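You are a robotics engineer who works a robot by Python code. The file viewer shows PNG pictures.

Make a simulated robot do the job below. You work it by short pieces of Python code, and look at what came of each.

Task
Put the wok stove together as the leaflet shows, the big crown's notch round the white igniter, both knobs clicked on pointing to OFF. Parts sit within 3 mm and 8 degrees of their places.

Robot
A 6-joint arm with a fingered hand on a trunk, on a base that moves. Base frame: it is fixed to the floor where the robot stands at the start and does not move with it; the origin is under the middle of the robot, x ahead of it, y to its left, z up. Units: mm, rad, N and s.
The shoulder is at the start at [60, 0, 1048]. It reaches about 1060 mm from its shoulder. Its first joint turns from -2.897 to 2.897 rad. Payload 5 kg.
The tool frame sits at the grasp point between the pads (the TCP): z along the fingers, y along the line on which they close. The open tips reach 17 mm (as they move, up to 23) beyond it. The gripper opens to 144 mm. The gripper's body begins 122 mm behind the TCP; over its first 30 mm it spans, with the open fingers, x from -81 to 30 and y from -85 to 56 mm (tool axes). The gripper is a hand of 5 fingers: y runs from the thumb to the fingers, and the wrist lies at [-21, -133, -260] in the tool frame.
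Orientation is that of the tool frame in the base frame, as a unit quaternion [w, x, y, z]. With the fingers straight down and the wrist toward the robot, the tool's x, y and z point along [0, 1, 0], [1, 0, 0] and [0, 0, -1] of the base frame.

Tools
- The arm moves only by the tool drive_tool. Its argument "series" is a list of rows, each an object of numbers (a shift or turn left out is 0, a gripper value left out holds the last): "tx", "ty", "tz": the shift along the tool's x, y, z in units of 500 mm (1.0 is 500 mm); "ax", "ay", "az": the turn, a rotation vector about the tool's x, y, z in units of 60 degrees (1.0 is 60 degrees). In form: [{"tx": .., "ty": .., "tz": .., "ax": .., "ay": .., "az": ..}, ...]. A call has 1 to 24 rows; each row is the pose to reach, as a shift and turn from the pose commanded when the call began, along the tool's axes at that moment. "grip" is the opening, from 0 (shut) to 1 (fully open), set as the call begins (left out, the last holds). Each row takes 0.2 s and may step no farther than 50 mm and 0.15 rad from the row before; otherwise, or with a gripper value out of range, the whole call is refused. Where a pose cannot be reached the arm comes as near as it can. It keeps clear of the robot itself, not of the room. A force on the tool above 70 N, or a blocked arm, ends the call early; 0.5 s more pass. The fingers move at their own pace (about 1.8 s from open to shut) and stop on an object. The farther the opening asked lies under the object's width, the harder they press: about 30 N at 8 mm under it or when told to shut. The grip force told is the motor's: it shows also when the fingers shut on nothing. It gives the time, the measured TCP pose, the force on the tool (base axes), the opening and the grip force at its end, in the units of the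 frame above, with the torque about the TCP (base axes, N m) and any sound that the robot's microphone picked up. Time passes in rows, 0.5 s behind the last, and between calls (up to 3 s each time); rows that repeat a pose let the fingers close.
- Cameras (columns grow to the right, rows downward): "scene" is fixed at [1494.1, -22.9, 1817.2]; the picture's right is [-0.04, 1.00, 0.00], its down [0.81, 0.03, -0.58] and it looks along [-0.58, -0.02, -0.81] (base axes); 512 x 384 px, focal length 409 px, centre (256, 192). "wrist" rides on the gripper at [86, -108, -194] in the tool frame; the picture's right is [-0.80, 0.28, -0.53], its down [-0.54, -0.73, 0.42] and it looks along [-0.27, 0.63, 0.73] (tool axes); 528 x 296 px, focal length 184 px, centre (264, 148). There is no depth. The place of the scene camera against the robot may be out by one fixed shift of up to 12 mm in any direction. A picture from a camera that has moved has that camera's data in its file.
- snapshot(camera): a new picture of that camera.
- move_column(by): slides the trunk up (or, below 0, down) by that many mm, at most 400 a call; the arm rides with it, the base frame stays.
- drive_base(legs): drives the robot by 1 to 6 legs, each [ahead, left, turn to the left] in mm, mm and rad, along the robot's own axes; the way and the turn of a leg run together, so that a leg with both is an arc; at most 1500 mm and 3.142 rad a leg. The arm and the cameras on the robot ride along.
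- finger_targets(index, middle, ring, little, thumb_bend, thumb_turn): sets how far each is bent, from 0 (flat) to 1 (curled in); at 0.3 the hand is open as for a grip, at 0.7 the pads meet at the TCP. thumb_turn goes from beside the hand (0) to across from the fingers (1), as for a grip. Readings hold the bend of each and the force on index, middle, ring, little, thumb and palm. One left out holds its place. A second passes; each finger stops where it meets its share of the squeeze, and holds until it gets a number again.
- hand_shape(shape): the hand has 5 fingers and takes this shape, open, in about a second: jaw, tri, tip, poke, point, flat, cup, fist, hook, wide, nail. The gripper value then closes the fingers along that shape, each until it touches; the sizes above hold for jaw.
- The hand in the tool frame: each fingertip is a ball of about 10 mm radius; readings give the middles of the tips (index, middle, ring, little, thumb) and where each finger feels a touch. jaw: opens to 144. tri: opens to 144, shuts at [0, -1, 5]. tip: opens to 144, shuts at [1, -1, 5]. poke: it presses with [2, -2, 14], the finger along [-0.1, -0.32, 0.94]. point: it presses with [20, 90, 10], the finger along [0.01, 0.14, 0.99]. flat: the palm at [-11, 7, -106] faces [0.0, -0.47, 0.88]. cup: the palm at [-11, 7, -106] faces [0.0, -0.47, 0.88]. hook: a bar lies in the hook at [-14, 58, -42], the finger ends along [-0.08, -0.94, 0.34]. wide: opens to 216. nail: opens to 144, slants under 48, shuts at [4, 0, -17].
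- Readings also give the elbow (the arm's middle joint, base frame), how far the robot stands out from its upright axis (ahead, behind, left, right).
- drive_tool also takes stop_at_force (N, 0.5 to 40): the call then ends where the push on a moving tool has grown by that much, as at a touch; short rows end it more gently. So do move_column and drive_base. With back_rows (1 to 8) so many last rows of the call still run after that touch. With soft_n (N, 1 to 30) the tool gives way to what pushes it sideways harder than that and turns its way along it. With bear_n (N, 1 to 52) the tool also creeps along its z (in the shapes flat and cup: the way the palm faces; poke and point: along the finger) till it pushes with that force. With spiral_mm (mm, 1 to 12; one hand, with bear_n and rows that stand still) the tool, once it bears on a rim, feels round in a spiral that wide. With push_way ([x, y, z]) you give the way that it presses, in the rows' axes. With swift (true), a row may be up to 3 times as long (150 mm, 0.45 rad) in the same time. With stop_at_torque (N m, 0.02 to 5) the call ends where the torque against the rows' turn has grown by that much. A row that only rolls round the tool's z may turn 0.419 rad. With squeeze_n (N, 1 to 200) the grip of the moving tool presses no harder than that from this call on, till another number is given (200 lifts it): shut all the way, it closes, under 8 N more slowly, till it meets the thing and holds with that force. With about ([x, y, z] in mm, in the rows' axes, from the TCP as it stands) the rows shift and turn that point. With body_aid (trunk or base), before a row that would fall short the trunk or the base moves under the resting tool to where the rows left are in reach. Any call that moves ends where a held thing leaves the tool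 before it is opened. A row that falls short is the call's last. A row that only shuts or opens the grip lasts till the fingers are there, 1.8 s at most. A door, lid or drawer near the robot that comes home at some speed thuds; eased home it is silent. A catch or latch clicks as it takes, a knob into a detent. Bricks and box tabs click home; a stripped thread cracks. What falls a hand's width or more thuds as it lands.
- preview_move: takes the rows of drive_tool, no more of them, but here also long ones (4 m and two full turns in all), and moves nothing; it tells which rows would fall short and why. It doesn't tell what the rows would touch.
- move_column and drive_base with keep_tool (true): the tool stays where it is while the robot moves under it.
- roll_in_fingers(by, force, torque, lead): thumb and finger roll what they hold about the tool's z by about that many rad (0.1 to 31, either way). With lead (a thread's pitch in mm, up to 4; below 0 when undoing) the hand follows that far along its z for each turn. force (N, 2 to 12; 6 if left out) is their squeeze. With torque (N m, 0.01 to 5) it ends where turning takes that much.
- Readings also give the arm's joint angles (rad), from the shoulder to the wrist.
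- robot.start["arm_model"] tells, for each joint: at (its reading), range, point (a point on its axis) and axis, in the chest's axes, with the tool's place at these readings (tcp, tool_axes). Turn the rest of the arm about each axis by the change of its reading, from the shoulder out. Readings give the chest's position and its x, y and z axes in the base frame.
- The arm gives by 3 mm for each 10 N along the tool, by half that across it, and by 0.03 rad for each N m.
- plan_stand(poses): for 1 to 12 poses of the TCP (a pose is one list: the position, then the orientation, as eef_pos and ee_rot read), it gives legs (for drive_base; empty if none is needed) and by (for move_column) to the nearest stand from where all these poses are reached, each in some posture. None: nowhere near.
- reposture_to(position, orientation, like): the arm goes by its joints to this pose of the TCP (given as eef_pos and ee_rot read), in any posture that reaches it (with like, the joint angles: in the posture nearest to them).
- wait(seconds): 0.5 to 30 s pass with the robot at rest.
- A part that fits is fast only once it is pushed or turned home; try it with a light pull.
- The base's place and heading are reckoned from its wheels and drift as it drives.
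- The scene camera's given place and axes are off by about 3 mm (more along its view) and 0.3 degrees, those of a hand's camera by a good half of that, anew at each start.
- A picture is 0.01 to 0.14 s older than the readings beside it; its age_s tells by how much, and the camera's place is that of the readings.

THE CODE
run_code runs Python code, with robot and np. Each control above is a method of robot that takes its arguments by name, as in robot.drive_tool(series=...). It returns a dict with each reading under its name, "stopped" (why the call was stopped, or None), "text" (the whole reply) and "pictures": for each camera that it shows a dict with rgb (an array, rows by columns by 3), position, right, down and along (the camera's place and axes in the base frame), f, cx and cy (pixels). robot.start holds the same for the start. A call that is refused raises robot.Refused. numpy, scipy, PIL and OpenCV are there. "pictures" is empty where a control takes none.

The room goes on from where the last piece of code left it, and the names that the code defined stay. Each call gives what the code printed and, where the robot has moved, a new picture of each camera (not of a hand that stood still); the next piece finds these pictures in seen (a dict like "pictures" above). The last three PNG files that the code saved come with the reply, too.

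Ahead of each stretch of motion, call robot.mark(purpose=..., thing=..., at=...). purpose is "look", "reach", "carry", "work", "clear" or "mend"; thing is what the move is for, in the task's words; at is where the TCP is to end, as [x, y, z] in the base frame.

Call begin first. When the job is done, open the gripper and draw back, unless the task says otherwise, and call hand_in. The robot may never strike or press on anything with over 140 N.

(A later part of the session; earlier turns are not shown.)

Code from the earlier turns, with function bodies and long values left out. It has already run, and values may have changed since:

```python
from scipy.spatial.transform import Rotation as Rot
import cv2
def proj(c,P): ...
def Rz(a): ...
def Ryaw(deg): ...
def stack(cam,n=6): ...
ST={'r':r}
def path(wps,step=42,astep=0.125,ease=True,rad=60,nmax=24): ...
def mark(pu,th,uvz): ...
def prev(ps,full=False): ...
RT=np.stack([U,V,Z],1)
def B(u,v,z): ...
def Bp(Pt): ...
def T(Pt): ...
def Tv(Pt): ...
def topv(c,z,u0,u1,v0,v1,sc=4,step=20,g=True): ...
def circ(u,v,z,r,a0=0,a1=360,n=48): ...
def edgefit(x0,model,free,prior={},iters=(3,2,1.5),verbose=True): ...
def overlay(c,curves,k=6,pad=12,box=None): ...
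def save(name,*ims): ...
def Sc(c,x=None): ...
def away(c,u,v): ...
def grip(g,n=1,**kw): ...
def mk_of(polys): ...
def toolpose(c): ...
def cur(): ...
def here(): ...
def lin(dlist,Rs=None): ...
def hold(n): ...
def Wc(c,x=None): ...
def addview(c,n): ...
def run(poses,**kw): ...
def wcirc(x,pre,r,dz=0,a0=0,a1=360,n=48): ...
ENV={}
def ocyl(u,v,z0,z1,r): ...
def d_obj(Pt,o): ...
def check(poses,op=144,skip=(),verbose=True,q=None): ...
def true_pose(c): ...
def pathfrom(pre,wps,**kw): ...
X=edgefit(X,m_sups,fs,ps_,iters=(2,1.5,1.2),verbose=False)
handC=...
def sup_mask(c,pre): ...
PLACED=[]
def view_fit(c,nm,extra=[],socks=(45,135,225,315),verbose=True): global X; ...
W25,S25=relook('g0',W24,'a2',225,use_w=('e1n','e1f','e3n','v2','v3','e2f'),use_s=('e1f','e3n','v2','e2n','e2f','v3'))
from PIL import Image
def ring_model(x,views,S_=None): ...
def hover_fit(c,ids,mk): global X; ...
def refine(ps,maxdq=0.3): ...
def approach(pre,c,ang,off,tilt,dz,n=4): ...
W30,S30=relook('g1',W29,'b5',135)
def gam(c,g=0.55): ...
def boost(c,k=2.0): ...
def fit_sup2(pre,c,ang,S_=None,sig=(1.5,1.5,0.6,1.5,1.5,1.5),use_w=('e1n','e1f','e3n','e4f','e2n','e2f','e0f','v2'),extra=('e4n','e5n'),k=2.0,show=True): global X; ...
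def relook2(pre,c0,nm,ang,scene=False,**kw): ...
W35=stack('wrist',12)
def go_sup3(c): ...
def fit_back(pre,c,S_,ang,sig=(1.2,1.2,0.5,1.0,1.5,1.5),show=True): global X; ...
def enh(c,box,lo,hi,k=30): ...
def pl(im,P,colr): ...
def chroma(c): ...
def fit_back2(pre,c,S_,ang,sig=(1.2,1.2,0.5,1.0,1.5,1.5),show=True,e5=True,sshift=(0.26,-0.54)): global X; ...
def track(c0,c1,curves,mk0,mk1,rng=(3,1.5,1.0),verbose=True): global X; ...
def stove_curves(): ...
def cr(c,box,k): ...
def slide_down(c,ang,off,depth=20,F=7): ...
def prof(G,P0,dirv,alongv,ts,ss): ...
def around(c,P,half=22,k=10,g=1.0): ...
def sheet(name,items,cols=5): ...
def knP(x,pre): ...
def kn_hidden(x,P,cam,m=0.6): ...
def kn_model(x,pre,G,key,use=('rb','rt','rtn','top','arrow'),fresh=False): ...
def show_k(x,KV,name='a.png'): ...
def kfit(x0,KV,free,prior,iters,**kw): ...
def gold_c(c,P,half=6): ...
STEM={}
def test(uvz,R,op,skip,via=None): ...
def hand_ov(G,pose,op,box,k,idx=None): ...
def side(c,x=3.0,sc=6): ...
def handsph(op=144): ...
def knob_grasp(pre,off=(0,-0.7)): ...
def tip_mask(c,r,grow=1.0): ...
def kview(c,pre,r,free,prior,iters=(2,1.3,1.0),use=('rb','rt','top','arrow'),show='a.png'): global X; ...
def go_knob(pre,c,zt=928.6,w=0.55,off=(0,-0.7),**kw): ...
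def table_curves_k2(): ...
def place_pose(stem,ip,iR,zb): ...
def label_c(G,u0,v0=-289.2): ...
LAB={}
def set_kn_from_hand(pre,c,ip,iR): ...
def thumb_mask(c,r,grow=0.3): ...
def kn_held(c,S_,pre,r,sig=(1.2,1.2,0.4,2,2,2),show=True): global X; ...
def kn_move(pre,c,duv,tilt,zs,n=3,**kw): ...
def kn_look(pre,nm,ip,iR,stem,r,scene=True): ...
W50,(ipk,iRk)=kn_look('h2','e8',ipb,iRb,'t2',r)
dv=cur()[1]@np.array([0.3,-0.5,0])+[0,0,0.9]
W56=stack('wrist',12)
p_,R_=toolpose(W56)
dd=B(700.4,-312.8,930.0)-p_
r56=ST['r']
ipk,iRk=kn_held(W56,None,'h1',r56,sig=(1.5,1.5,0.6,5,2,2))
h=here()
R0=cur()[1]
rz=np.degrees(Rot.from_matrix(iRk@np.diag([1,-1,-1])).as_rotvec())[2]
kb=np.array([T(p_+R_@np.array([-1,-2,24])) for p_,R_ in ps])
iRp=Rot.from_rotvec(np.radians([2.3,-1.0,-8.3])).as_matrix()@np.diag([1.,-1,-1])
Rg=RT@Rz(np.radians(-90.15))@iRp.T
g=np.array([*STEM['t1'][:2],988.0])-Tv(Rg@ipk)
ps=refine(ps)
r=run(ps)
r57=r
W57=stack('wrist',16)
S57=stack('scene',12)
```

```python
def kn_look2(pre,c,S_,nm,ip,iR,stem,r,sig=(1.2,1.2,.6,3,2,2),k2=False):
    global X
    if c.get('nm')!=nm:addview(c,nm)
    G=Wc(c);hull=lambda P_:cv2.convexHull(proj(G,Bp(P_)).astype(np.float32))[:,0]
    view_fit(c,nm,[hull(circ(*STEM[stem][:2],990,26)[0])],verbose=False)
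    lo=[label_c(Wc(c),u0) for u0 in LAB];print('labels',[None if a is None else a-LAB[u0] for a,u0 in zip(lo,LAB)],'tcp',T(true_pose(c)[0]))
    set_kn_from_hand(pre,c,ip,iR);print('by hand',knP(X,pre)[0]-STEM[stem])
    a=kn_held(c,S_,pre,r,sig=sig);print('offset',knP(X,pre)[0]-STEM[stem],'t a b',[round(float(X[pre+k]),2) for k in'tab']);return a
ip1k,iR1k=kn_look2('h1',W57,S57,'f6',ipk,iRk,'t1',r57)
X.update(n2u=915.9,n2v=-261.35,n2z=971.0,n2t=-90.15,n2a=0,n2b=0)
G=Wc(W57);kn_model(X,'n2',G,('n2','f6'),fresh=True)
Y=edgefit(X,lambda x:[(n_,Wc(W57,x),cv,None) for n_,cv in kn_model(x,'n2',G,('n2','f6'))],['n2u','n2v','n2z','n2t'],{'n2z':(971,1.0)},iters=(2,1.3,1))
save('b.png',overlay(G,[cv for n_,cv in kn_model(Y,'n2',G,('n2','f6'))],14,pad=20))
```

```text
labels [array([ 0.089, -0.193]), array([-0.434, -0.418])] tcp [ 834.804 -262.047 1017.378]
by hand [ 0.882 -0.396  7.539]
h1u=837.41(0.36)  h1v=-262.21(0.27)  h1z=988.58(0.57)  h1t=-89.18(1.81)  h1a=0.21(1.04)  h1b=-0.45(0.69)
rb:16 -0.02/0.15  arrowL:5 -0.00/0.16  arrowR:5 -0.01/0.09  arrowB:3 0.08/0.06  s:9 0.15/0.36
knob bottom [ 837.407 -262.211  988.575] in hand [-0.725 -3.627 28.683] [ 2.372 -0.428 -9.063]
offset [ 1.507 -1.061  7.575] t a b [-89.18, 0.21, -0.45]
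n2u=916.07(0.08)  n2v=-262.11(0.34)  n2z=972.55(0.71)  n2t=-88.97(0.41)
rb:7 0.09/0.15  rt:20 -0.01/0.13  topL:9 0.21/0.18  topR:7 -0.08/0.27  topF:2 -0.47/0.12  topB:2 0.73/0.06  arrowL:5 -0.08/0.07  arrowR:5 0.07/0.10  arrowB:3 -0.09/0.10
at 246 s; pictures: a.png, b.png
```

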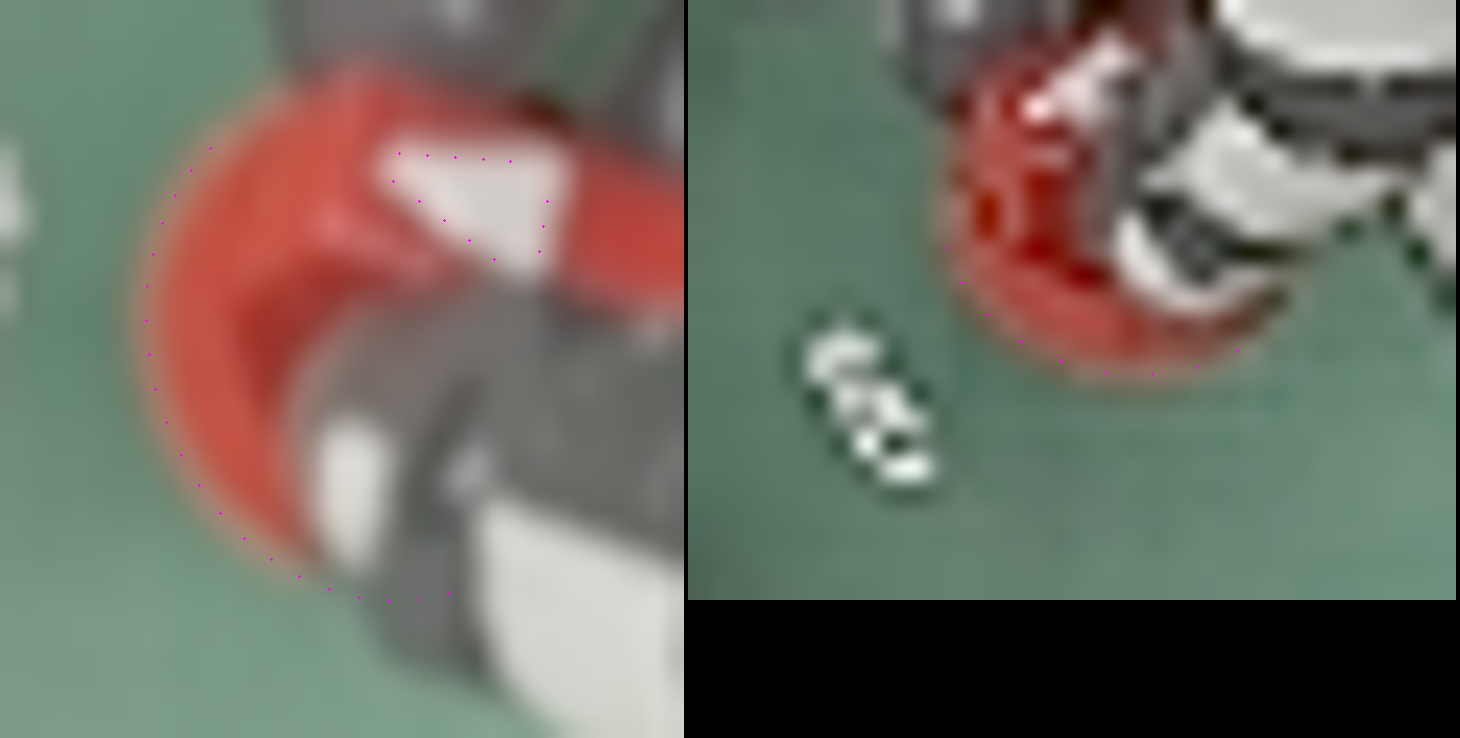

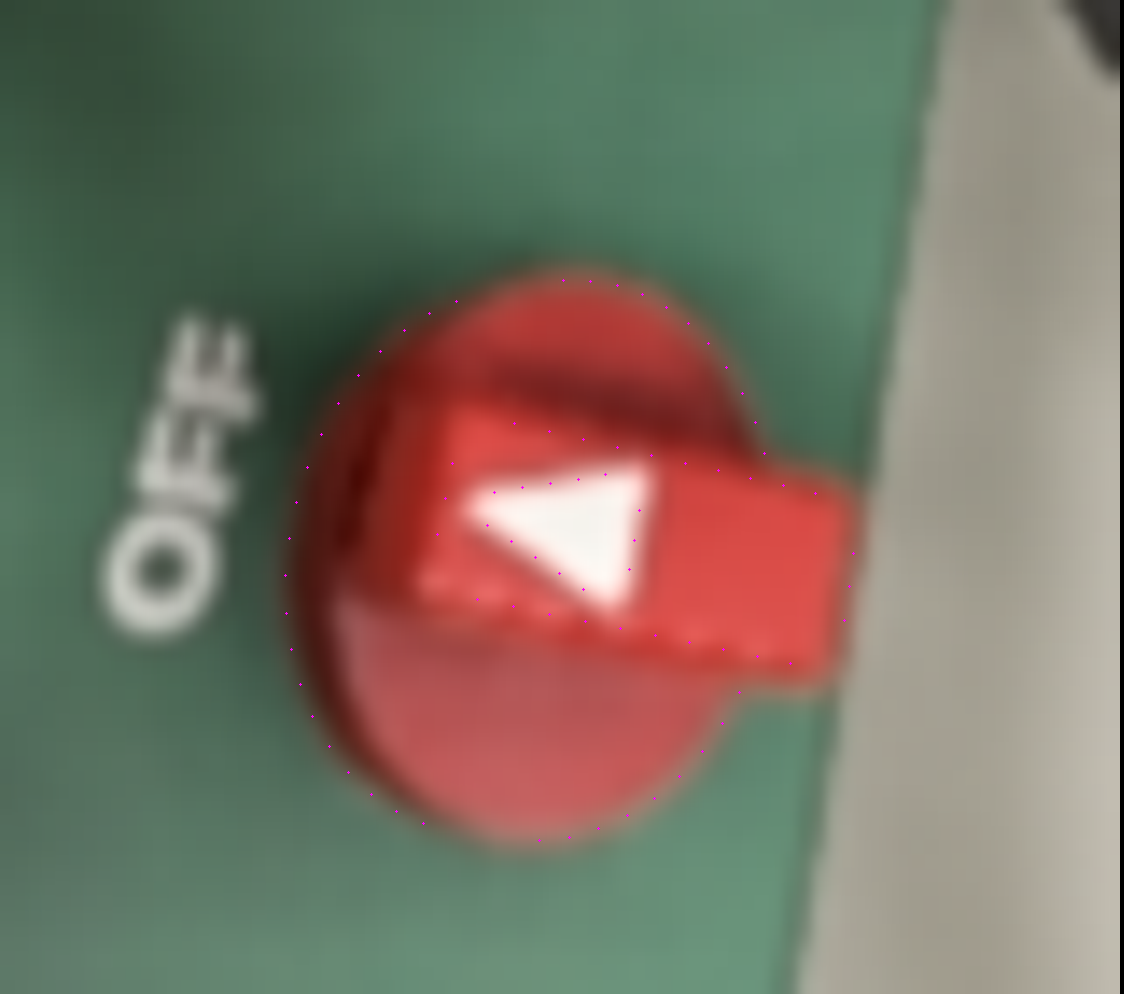

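```python
mark('carry','knob',(834,-261.3,1000))
r=kn_move('h1',W57,(-0.6,0.7),(0.1,-0.2,1.4),(1.5,3.2,4.8,6,7,8.2,9.6,11,12.5,14,15.5,17,18,19),stop_at_force=8)
print(r['text'].split('\n')[-1],r['finger forces'])
W58=stack('wrist',16);S58=stack('scene',12)
ip1k,iR1k=kn_look2('h1',W58,S58,'f7',ip1k,iR1k,'t1',r,sig=(.8,.8,.4,1.5,1,1))
```

```text
t 249.4 stop None uvz [ 833.6 -265.5  998.7] yaw 170.5 z [-0.037 -0.011 -0.999] F(uvz) [ 0.6 -2.   2.2] M [-0.1  -0.11 -0.08] w 8.5 gf 29.7 trunk [-585.0, 5.0]
   ['touch: [[8.6, 5.9, 7.7], [-11.5, 5.6, 3.9], -, -, [-3.2, -14.8, 9.1]]', 'heard: snap']
  cmd [ 834.3 -261.4  998.4] cam-cmd [-0.1 -1.1 -0.3] [-0.21 -0.19  0.07] read-cmd [-0.6 -4.1  0.3]
heard: snap [17.5, 9.2, 0.1, 0.0, 25.6, 0.0]
labels [array([-0.295, -0.401]), array([-0.633, -0.232])] tcp [ 833.753 -262.038  999.937]
by hand [ 0.483 -1.127 -9.863]
h1u=836.58(0.31)  h1v=-261.53(0.25)  h1z=971.27(0.42)  h1t=-92.41(1.72)  h1a=0.85(0.84)  h1b=0.67(0.75)
rb:15 0.03/0.17  arrowL:5 0.02/0.08  arrowR:5 -0.08/0.19  arrowB:3 -0.05/0.22  s:8 0.11/0.52
knob bottom [ 836.58  -261.526  971.273] in hand [-1.496 -3.69  28.531] [ 2.851 -1.631 -7.247]
offset [ 0.68  -0.376 -9.727] t a b [-92.41, 0.85, 0.67]
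at 249 s; pictures: scene, wrist, a.png
```

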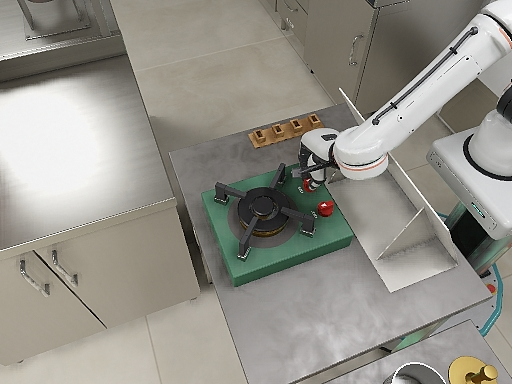

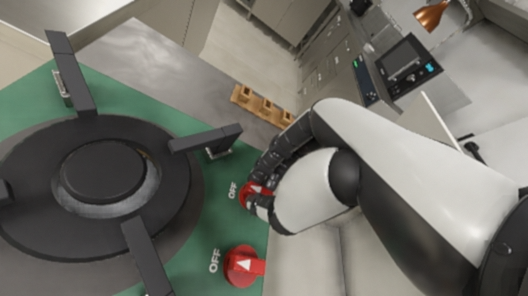

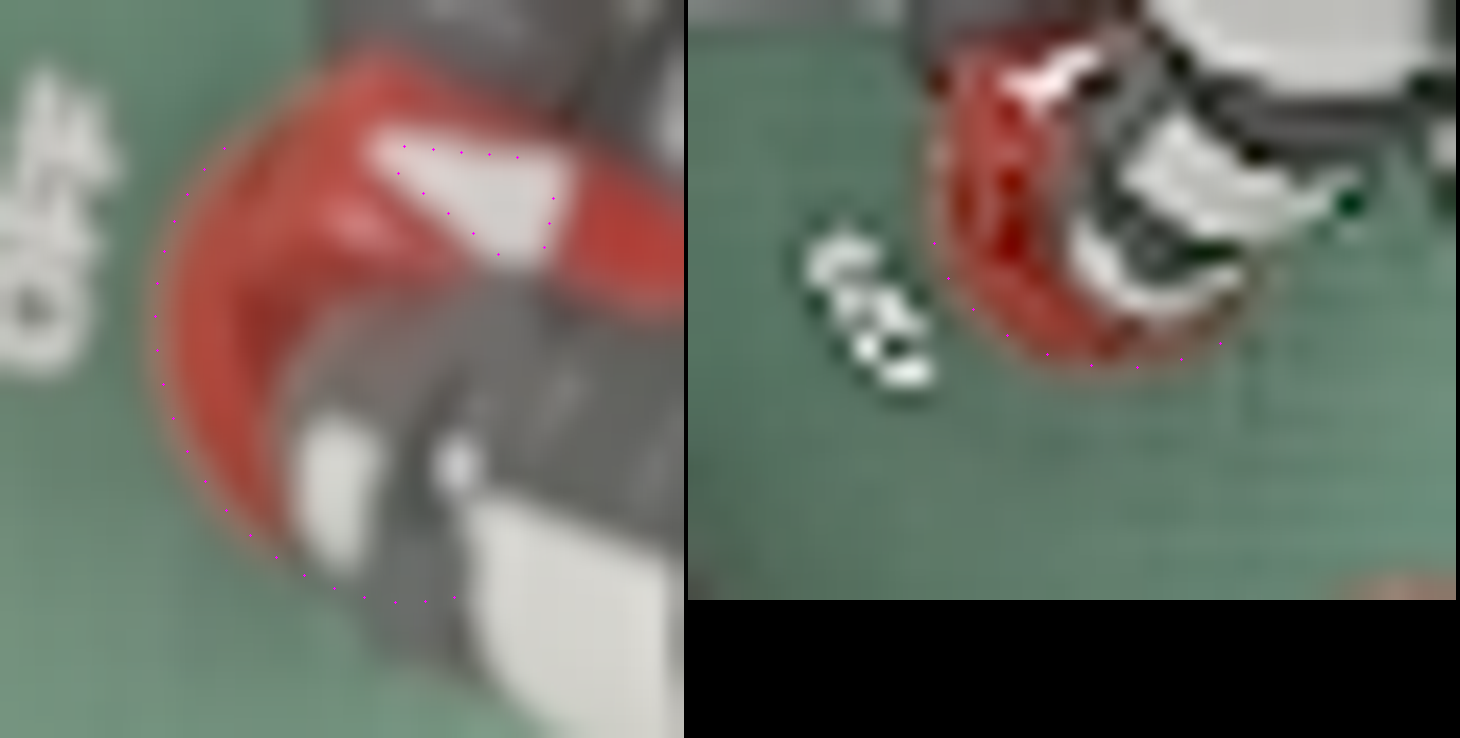

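```python
mark('work','knob',here()-[0,0,2])
pt,Rt=true_pose(W58);ST['cmd']=(pt,Rt)
r=run(lin([(0,0,-z) for z in(0.8,1.6,2.4,3.2,4.0)]),stop_at_force=9);print(r['finger forces'])
fz=r['contact_force'][2];up=float(np.clip((fz+3)/2.6,1.2,2.6));print(up)
mark('work','knob',here()+[0,0,up])
r=run(lin([(0,0,up*a) for a in(0.4,0.75,1,1,1)]));print(r.get('mean force'),[l for l in r['text'].split('\n') if 'heard' in l])
W59=stack('wrist',16);S59=stack('scene',12)
ip1k,iR1k=kn_look2('h1',W59,S59,'f8',ip1k,iR1k,'t1',r,sig=(.8,.8,.4,2,1,1))
```

```text
t 251.1 stop stopped in row 5: the force on the tool changed by as much as was asked; the commanded pose now lies on the row's line, as far along as the tool got uvz [ 833.5 -265.6  998.7] yaw 170.2 z [-0.035 -0.016 -0.999] F(uvz) [-0.2 -1.6 -0.1] M [-0.11 -0.08 -0.11] w 8.5 gf 29.6 trunk [-585.0, 5.0]
   ['touch: [[8.0, 5.6, 8.9], [-13.3, 5.0, 4.7], -, -, [-4.3, -14.5, 8.5]]', "stopped in row 5: the force on the tool changed by as much as was asked; the commanded pose now lies on the row's line, as far along as the tool got"]
  cmd [ 833.8 -262.   995.9] cam-cmd [ 0.7 -0.3  1.7] [-0.23 -0.29 -0.2 ] read-cmd [-0.3 -3.5  2.8]
[17.7, 9.4, 0.0, 0.0, 25.5, 0.0]
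1.2
t 252.1 stop None uvz [ 833.4 -265.7  998.7] yaw 169.9 z [-0.037 -0.015 -0.999] F(uvz) [ 0.7 -1.8 -0.5] M [-0.07 -0.11 -0.15] w 8.5 gf 30.1 trunk [-585.0, 5.0]
   ['mean force: [1.69, -0.9, -0.66]', 'touch: [[8.8, 5.7, 9.3], [-10.9, 5.4, 4.0], -, -, [-4.4, -14.6, 10.6]]']
  cmd [ 834.1 -263.4  999.2] cam-cmd [-0.6 -0.7 -0. ] [ 0.01  0.3  -0.31] read-cmd [-0.7 -2.2 -0.5]
[1.69, -0.9, -0.66] []
labels [array([-0.462, -0.253]), array([-0.327, -0.204])] tcp [ 833.666 -262.499  999.942]
by hand [ 0.585 -0.963 -9.725]
h1u=837.02(0.33)  h1v=-261.92(0.23)  h1z=971.46(0.44)  h1t=-94.38(1.66)  h1a=1.50(0.86)  h1b=-0.12(0.63)
rb:15 -0.03/0.17  arrowL:5 -0.00/0.11  arrowR:5 -0.05/0.15  arrowB:3 0.09/0.06  s:8 0.07/0.62
knob bottom [ 837.016 -261.918  971.464] in hand [-1.778 -4.171 28.319] [ 3.535 -1.093 -5.816]
offset [ 1.116 -0.768 -9.536] t a b [-94.38, 1.5, -0.12]
at 252 s; pictures: scene, wrist, a.png
```

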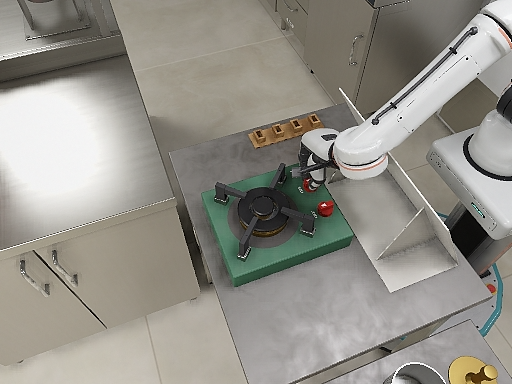

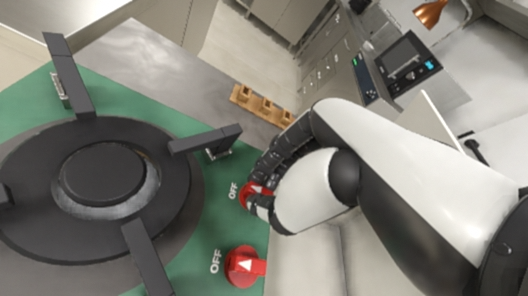

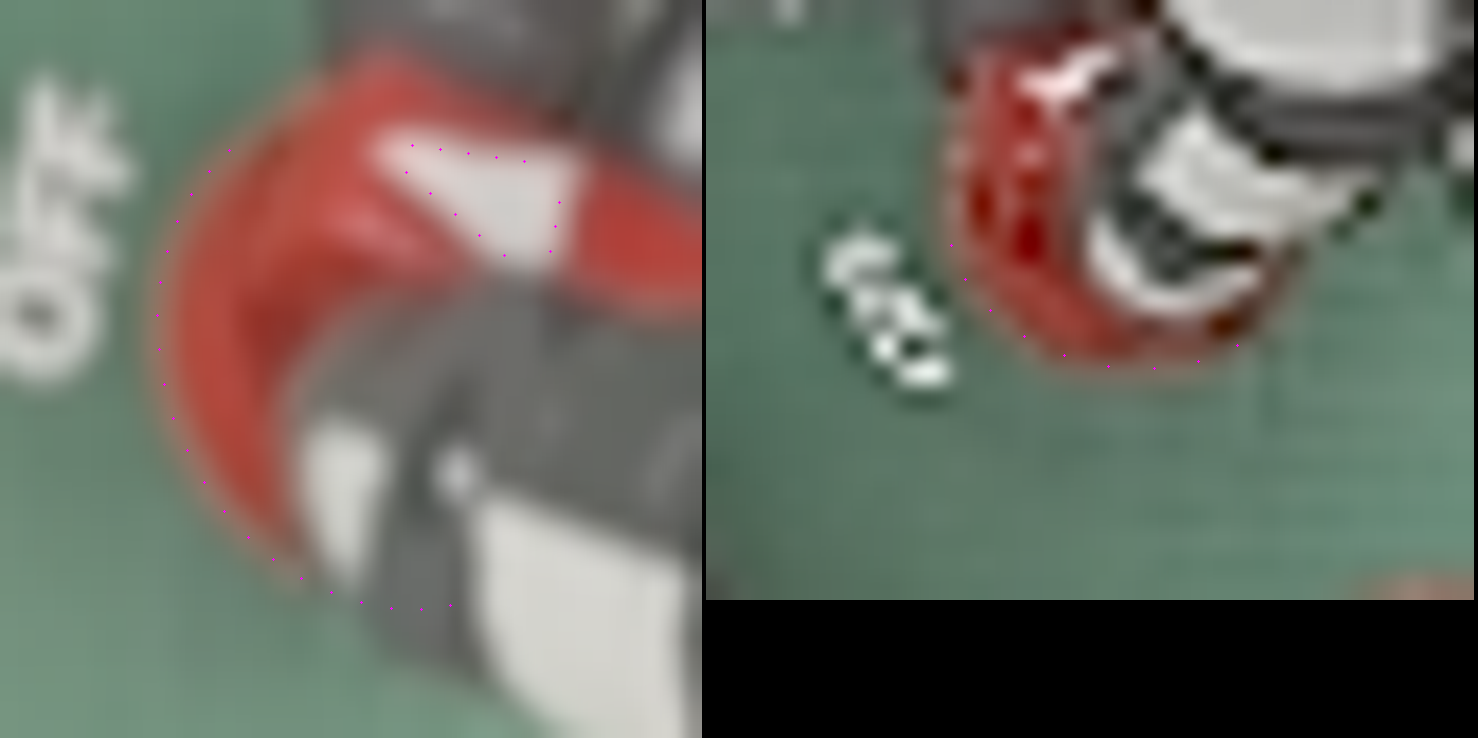

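```python
r=run(lin([(0,0,a) for a in(0.6,1.2,1.2,1.2,1.2)]));print(r.get('mean force'),[l for l in r['text'].split('\n') if 'heard' in l])
W60=stack('wrist',16);S60=stack('scene',12)
ip1k,iR1k=kn_look2('h1',W60,S60,'f9',ip1k,iR1k,'t1',r,sig=(.8,.8,.4,2,1,1))
```

```text
t 253.2 stop None uvz [ 833.5 -264.9  999. ] yaw 169.8 z [-0.038 -0.018 -0.999] F(uvz) [-0.5 -3.  -2.9] M [-0.13 -0.12 -0.28] w 8.0 gf 30.4 trunk [-585.0, 5.0]
   ['mean force: [0.87, -2.94, -3.58]', 'touch: [[11.1, 4.4, 6.1], [-11.5, 5.0, 4.1], -, -, [-4.0, -16.6, 9.7]]']
  cmd [ 834.1 -263.4 1000.4] cam-cmd [ 0.7  1.5 -0.5] [-0.1   0.28 -0.44] read-cmd [-0.7 -1.5 -1.4]
[0.87, -2.94, -3.58] []
labels [array([-0.011, -0.202]), array([-0.334, -0.305])] tcp [ 833.981 -261.6    999.967]
by hand [ 1.436  0.056 -9.511]
h1u=837.40(0.28)  h1v=-261.67(0.22)  h1z=971.48(0.38)  h1t=-95.72(1.49)  h1a=1.70(0.75)  h1b=-0.00(0.59)
rb:15 0.01/0.10  arrowL:5 -0.01/0.10  arrowR:5 -0.02/0.11  arrowB:3 0.01/0.10  s:6 -0.13/0.52
knob bottom [ 837.404 -261.666  971.48 ] in hand [-1.228 -4.341 28.334] [ 3.697 -1.353 -4.61 ]
offset [ 1.504 -0.516 -9.52 ] t a b [-95.72, 1.7, -0.0]
at 253 s; pictures: scene, wrist, a.png
```

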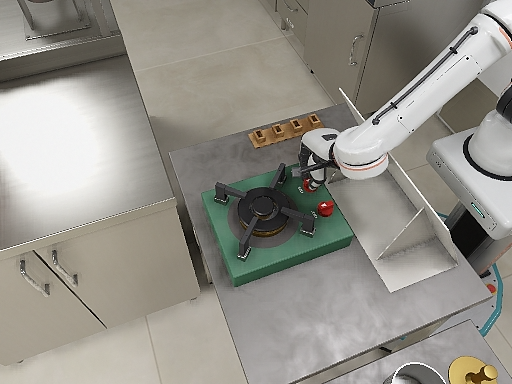

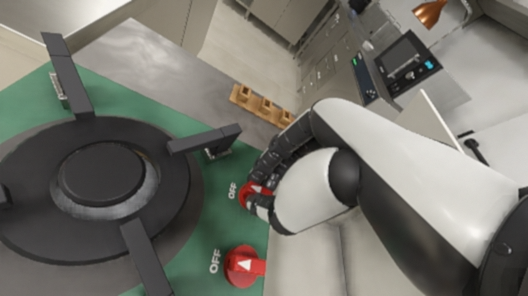

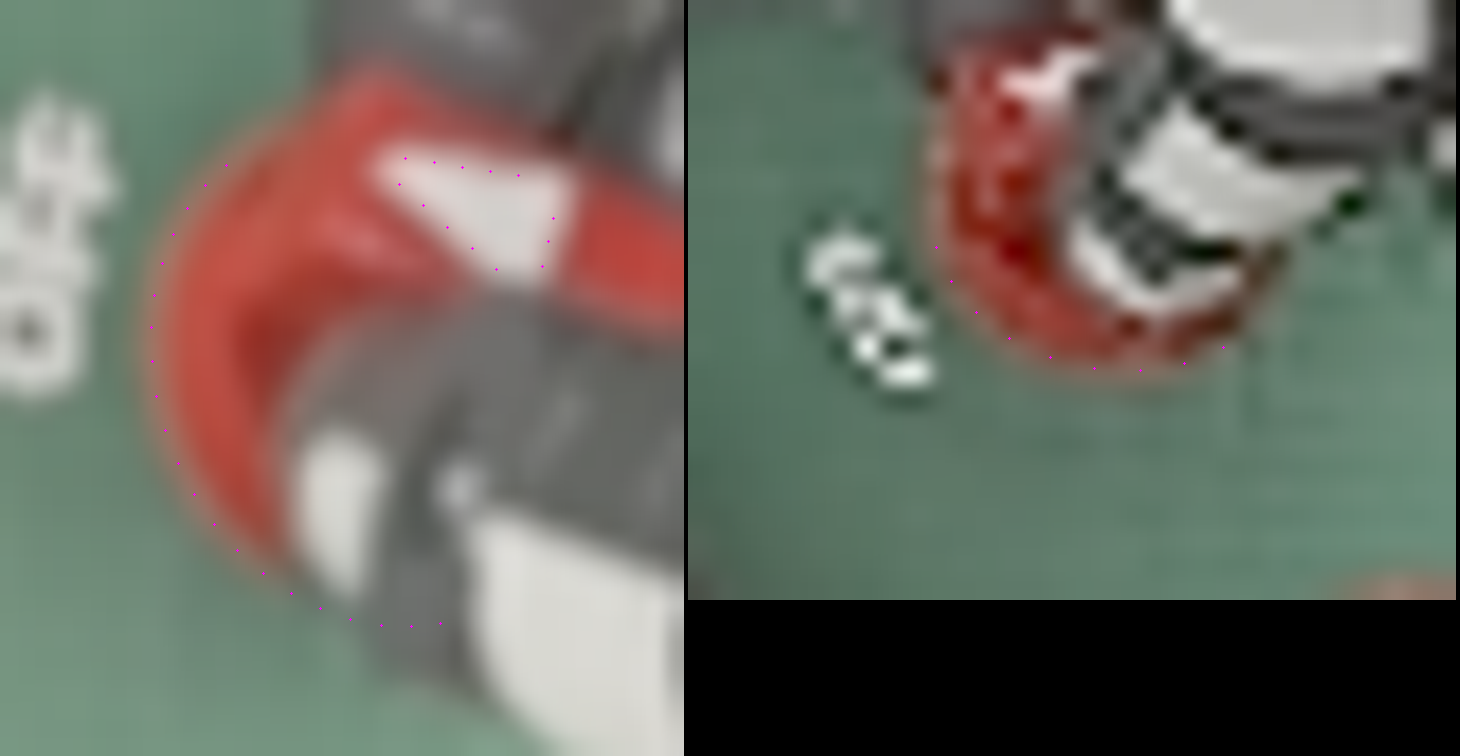

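```python
ENV['kn1']=ocyl(835.9,-261.2,969,998,19);ENV.pop('stem1',None)
h=here();ps=hold(2)+lin([(0,0,5),(0,0,15),(0,-2,32),(0,-5,52),(0,-8,68),(0,-9,74)])
check(ps[3:],34)
mark('clear','knob',T(ps[-1][0]))
r=run(ps,grip=34/144);print(r['finger forces'],[l for l in r['text'].split('\n') if 'heard' in l]);r61=r
W61=stack('wrist',16);S61=stack('scene',16);addview(W61,'h1v')
Image.fromarray(W61['rgb']).resize((1584,888),Image.BICUBIC).save('w.png')
Image.fromarray(S61['rgb']).crop((190,140,370,300)).resize((1260,1120),Image.BICUBIC).save('s.png')
```

```text
rows 5 clear ['kn1 3@0', 'kn2 29@0', 'leaf 30@4', 'stove 31@0'] max dq 0.05 err 0.0 min q6 1.38 min q2 0.24 q end [-0.07  0.24  1.87 -1.13  1.52  1.67]
t 257.2 stop None uvz [ 834.4 -273.9 1075.7] yaw 170.4 z [-0.042 -0.015 -0.999] F(uvz) [1.  0.3 0.2] M [-0.04 -0.01  0.  ] w 34.9 gf 0.1 trunk [-585.0, 5.0]
  cmd [ 834.1 -272.4 1074.4] cam-cmd [ 1.4 -0.1  2.6] [0.25 0.75 0.26] read-cmd [ 0.2 -1.5  1.3]
[0.1, 0.1, 0.0, 0.1, 0.1, 0.0] []
at 257 s; pictures: scene, wrist, w.png, s.png
```

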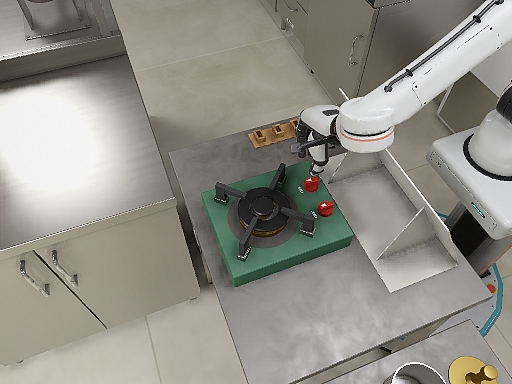

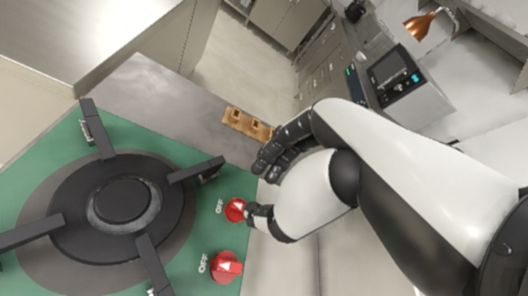

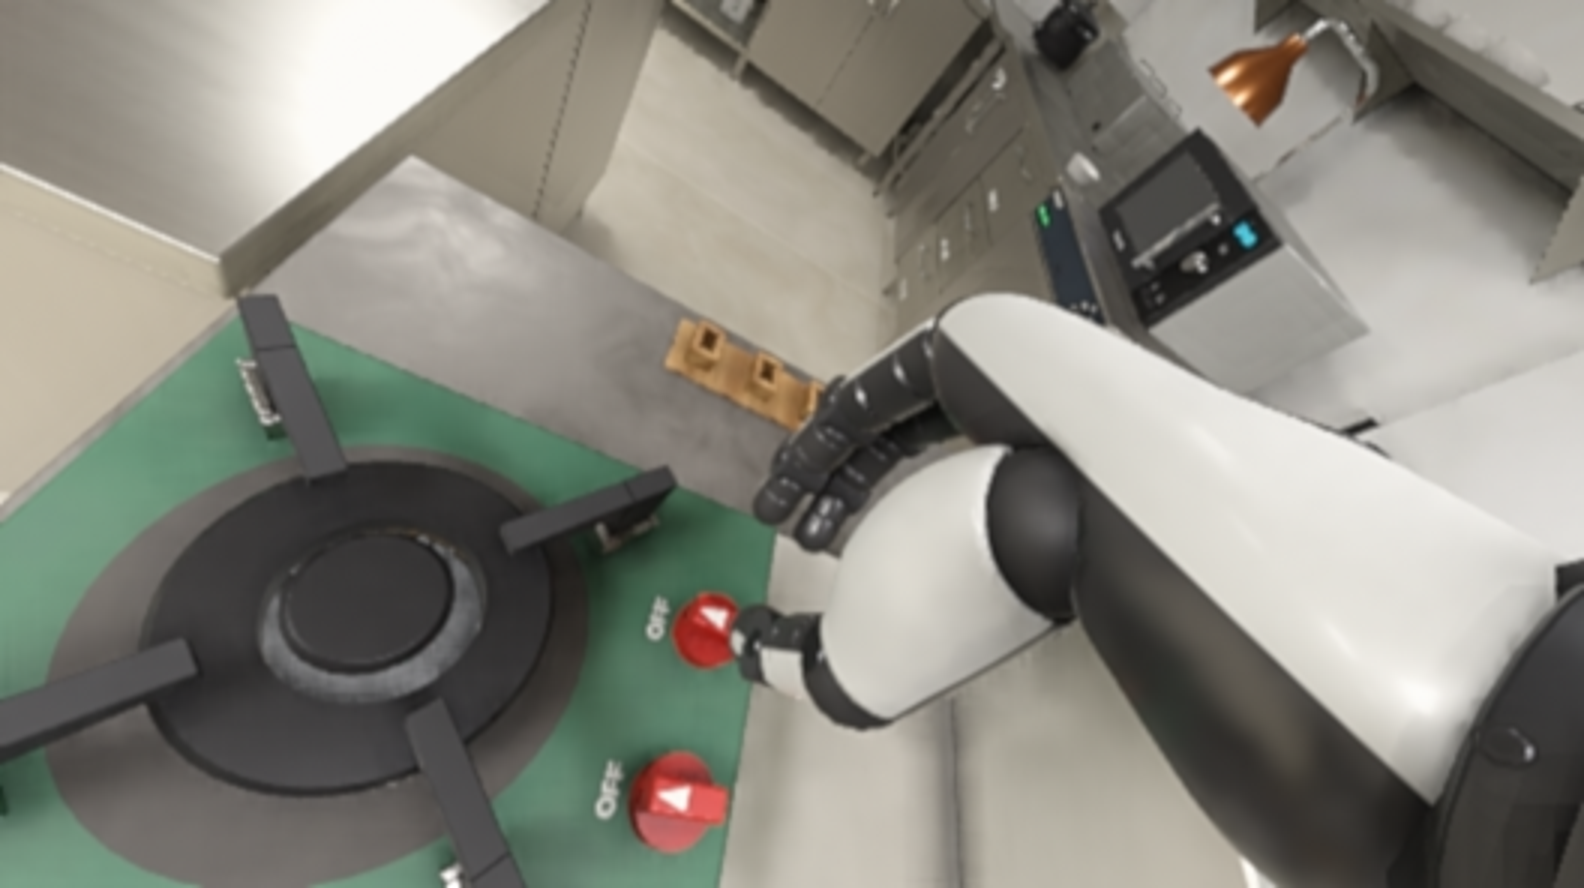

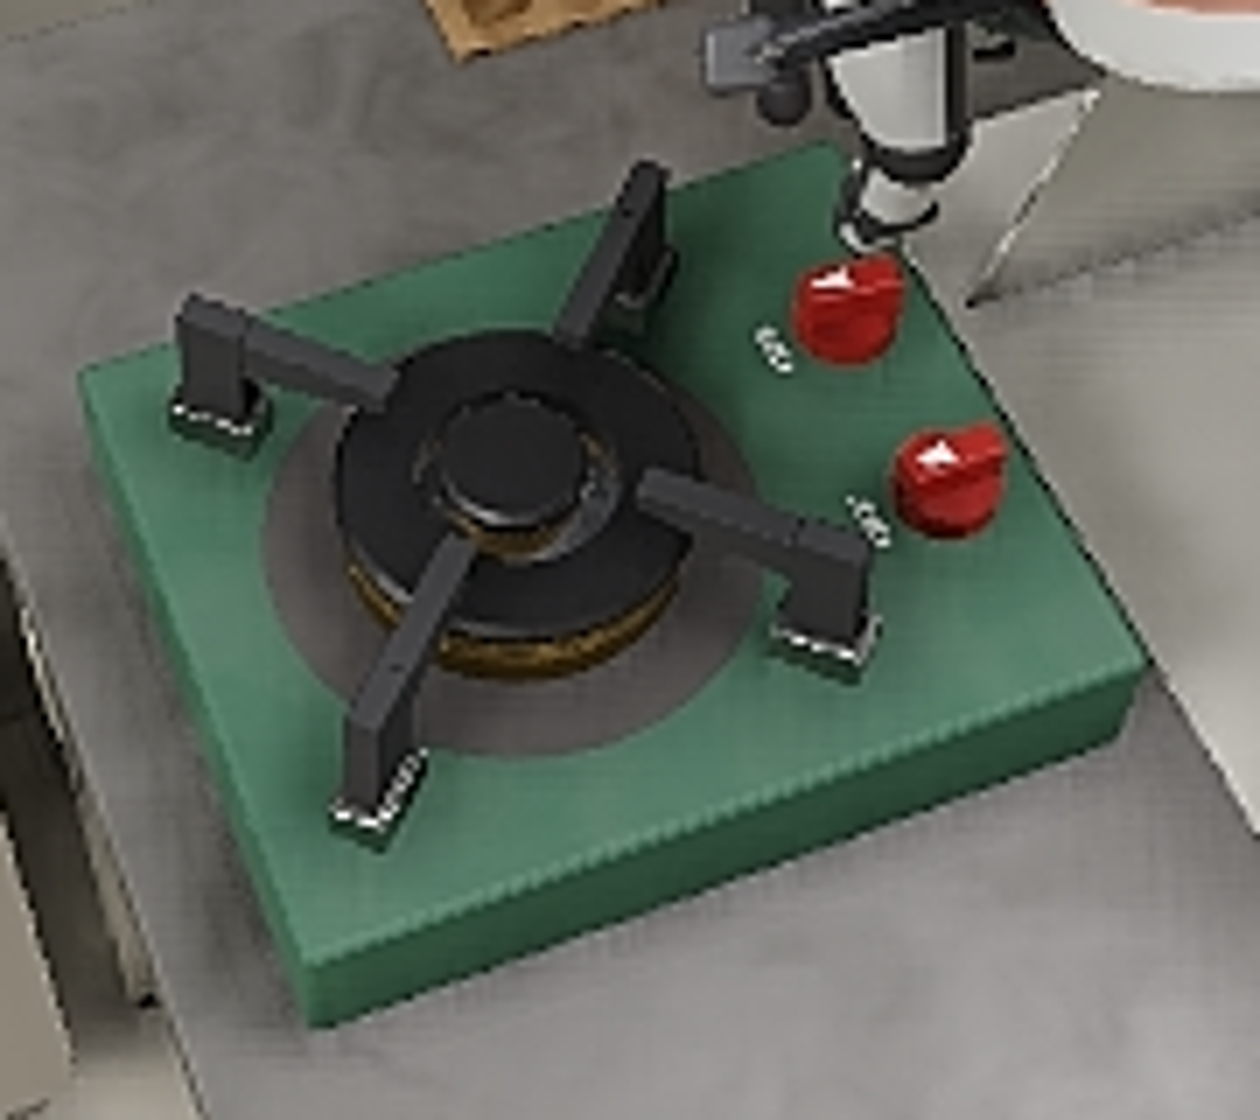

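```python
G=Wc(W61);hull=lambda P_:cv2.convexHull(proj(G,Bp(P_)).astype(np.float32))[:,0]
view_fit(W61,'h1v',[hull(circ(836,-261,990,26)[0])],verbose=False);print([label_c(Wc(W61),u0)-LAB[u0] for u0 in LAB])
X.update(n1u=835.9,n1v=-261.2,n1z=971.3,n1t=-90.15,n1a=0,n1b=0,n2z=971.3);mk=thumb_mask(W61,r61,1.0);ims=[]
for pre in('n1','n2'):
    G=Wc(W61);kn_model(X,pre,G,(pre,'h1v'),fresh=True);S=Sc(S61);kn_model(X,pre,S,(pre,'s61'),fresh=True)
    Y=edgefit(X,lambda x:[(n_,G,cv,mk) for n_,cv in kn_model(x,pre,G,(pre,'h1v'))],[pre+k for k in'uvzt'],{pre+'z':(971.3,0.6)},iters=(2,1.3,1))
    Y2=edgefit(Y,lambda x:[(n_,S,cv,None) for n_,cv in kn_model(x,pre,S,(pre,'s61'),('rb','rt','top'))],[pre+k for k in'uvt'],{},iters=(1.2,1,0.8))
save('a.png',topv(Wc(W61),998.2,800,950,-310,-230,sc=6,step=10),topv(Sc(S61),998.2,800,950,-310,-230,sc=6,step=10))
# ring and cap
for c in(W50,W57,W58,W61):c['mkr']=mk_of([handC]+[m for n in PLACED for m in sup_mask(c,n)])
vs=[boost(c) for c in(W50,W57,W58,W61)]
Y=edgefit(X,lambda x:ring_model(x,vs),['Qu','Qv','Qz'],{'Qz':(1003.85,0.3)},iters=(1.6,1.3,1.0),verbose=False);print('ring',[round(Y[k],2) for k in('Qu','Qv','Qz')],'off',np.hypot(Y['Qu']-X['bu'],Y['Qv']-X['bv']))
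X.update(Pu=875.4,Pv=-407.2,Pz=1016,Pa=0,Pb=0,prt=23.0,prb=25.5,pzb=-5.5)
def cap_m(x):
    L=[]
    for c in(W25,W30,W35,W50,W57,W61):
        G=Wc(boost(c),x);a=away(G,x['Pu'],x['Pv']);L+=[('t'+c['nm'],G,wcirc(x,'P',x['prt'],0,a+110,a+250,18),None),('b'+c['nm'],G,wcirc(x,'P',x['prb'],x['pzb'],a+125,a+235,14),None)]
    return L
Y=edgefit(X,cap_m,['Pu','Pv','Pz','prt','prb','pzb'],{'prb':(25.6,0.3)},iters=(2,1.3,1.0));Ycap=Y
save('b.png',*[overlay(l1[1],[l1[2],l2[2]],8,pad=14) for l1,l2 in list(zip(cap_m(Y)[::2],cap_m(Y)[1::2]))[::2]])
```

```text
[array([-0.248, -0.24 ]), array([ 0.262, -0.537])]
n1u=836.83(0.49)  n1v=-261.82(0.50)  n1z=972.67(1.43)  n1t=-95.12(1.48)
rb:20 -0.07/0.16  rt:13 -0.28/0.16  topL:2 0.32/0.58  topR:2 0.56/0.32  topF:0 0.00/0.00  topB:0 0.00/0.00  arrowL:5 0.07/0.06  arrowR:5 -0.14/0.18  arrowB:3 0.26/0.06
n1u=837.31(0.25)  n1v=-263.46(0.32)  n1t=-102.76(1.83)
rb:22 0.07/0.32  rt:0 0.00/0.00  topL:8 0.20/0.26  topR:6 0.01/0.51  topF:0 0.00/0.00  topB:3 -0.09/0.08
n2u=916.66(0.08)  n2v=-261.89(0.36)  n2z=972.18(0.87)  n2t=-89.30(0.48)
rb:11 -0.02/0.19  rt:20 -0.17/0.12  topL:8 0.16/0.16  topR:8 0.03/0.27  topF:2 -0.34/0.06  topB:3 -0.27/0.10  arrowL:5 0.00/0.08  arrowR:5 0.06/0.06  arrowB:3 -0.02/0.10
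n2u=916.78(0.22)  n2v=-262.33(0.25)  n2t=-84.27(2.25)
rb:17 0.16/0.09  rt:7 -0.20/0.36  topL:7 0.49/0.27  topR:9 0.21/0.36  topF:3 -0.09/0.04  topB:2 -0.17/0.33
ring [np.float64(873.91), np.float64(-405.58), np.float64(1004.21)] off 2.2863912396448884
Pu=875.83(0.06)  Pv=-407.99(0.06)  Pz=1018.12(0.25)  prt=23.12(0.09)  prb=25.74(0.09)  pzb=-8.33(0.38)
ta2:18 -0.02/0.21  ba2:10 -0.42/0.28  tb5:18 -0.16/0.28  bb5:8 -0.31/0.41  tc5:16 0.01/0.28  bc5:11 0.23/0.30  te8:16 0.21/0.23  be8:13 0.03/0.25  tf6:18 0.02/0.33  bf6:14 -0.04/0.15  th1v:18 0.03/0.31  bh1v:14 0.10/0.14
at 257 s; pictures: a.png, b.png
```

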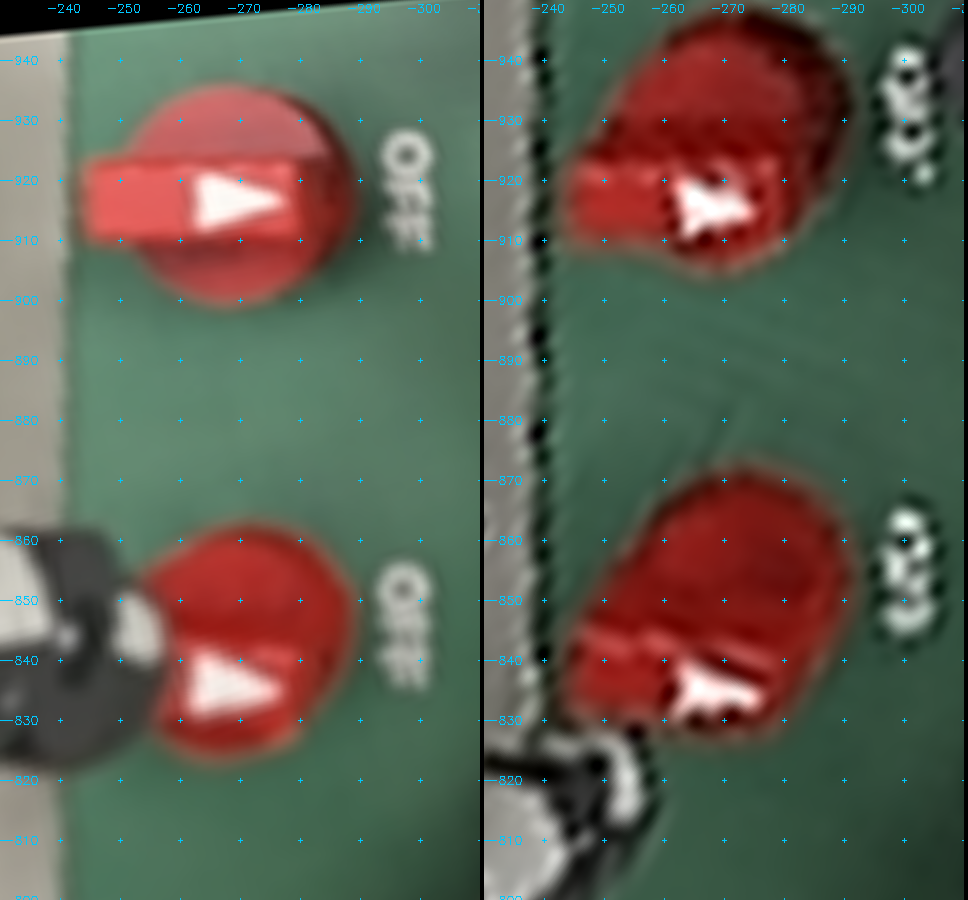

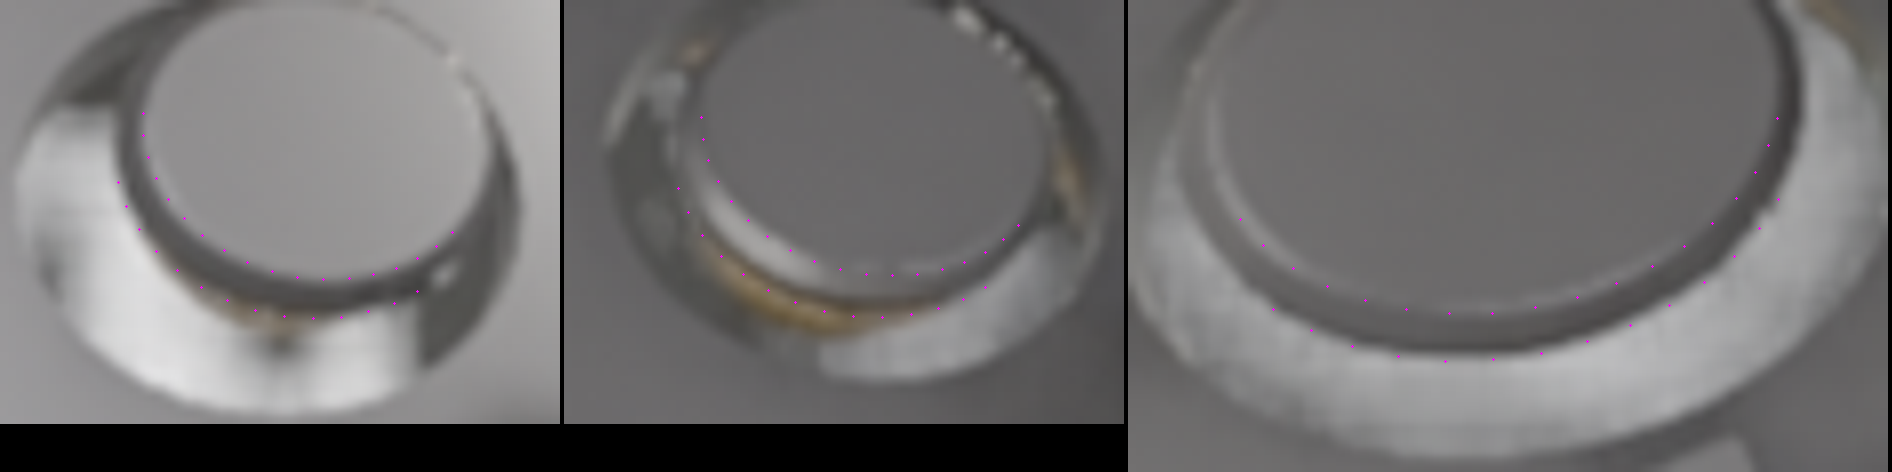

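```python
ST['cmd']=true_pose(W61);h=here();R0=cur()[1]
ps=path([((748,-272,1085),R0)],step=35);check(ps,100);prev(ps)
mark('clear','knob',(748,-272,1085))
r=run(ps,grip=100/144);r62=r
W62=stack('wrist',24);S62=stack('scene',16);addview(W62,'h2v')
G=Wc(W62);view_fit(W62,'h2v',[hull(circ(836,-261,990,26)[0])],verbose=True);print([label_c(Wc(W62),u0) for u0 in LAB],LAB)
G=Wc(W62)
for pre in('n1','n2'):
    try:
        kn_model(X,pre,G,(pre,'h2v'),fresh=True)
        Y=edgefit(X,lambda x:[(n_,G,cv,None) for n_,cv in kn_model(x,pre,G,(pre,'h2v'))],[pre+k for k in'uvzt'],{pre+'z':(971.8,0.6)},iters=(2,1.3,1))
    except Exception as e:print(pre,e)
save('a.png',topv(G,998.5,800,950,-310,-230,sc=7,step=10),topv(Sc(S62),998.5,800,950,-310,-230,sc=7,step=10))
```

```text
rows 4 clear ['leaf 30@2', 'A1 45@3', 'P1 45@3', 'kn1 67@1'] max dq 0.06 err 0.0 min q6 1.43 min q2 0.24 q end [ 0.1   0.24  1.86 -1.15  1.43  1.58]
every row is in reach
t 258.5 stop None uvz [ 747.2 -274.7 1084.3] yaw 170.4 z [-0.036 -0.012 -0.999] F(uvz) [-0.  -0.1  1.2] M [-0.    0.02  0.  ] w 99.9 gf 0.0 trunk [-585.0, 5.0]
  cmd [ 748. -272. 1085.] cam-cmd [ 1.4 -1.7 -0.3] [-0.02 -0.34  0.3 ] read-cmd [-0.8 -2.7 -0.7]
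h2v_x=-1.73(0.76)  h2v_y=0.47(0.61)  h2v_z=0.17(0.66)  h2v_a=0.03(0.11)  h2v_b=0.06(0.13)  h2v_c=0.01(0.10)
disc:15 0.00/0.12  ko45:0 0.00/0.00  ki45:0 0.00/0.00  ko135:4 -0.01/0.22  ki135:0 0.00/0.00  ko225:0 0.00/0.00  ki225:0 0.00/0.00  ko315:0 0.00/0.00  ki315:0 0.00/0.00
[array([ 835.247, -289.668]), None] {836: array([ 836.141, -289.486]), 915.7: array([ 916.235, -289.594])}
n1u=835.96(0.06)  n1v=-261.32(0.25)  n1z=972.18(0.62)  n1t=-96.26(0.48)
rb:18 0.04/0.32  rt:20 -0.09/0.13  topL:9 0.22/0.22  topR:8 0.02/0.25  topF:3 0.37/0.35  topB:3 -0.13/0.27  arrowL:5 0.05/0.06  arrowR:5 -0.15/0.05  arrowB:3 -0.04/0.06
n2u=915.90(0.00)  n2v=-261.35(0.00)  n2z=971.80(0.60)  n2t=-90.15(0.00)
rb:0 0.00/0.00  rt:0 0.00/0.00  topL:0 0.00/0.00  topR:0 0.00/0.00  topF:0 0.00/0.00  topB:0 0.00/0.00  arrowL:0 0.00/0.00  arrowR:0 0.00/0.00  arrowB:0 0.00/0.00
at 258 s; pictures: scene, wrist, a.png
```

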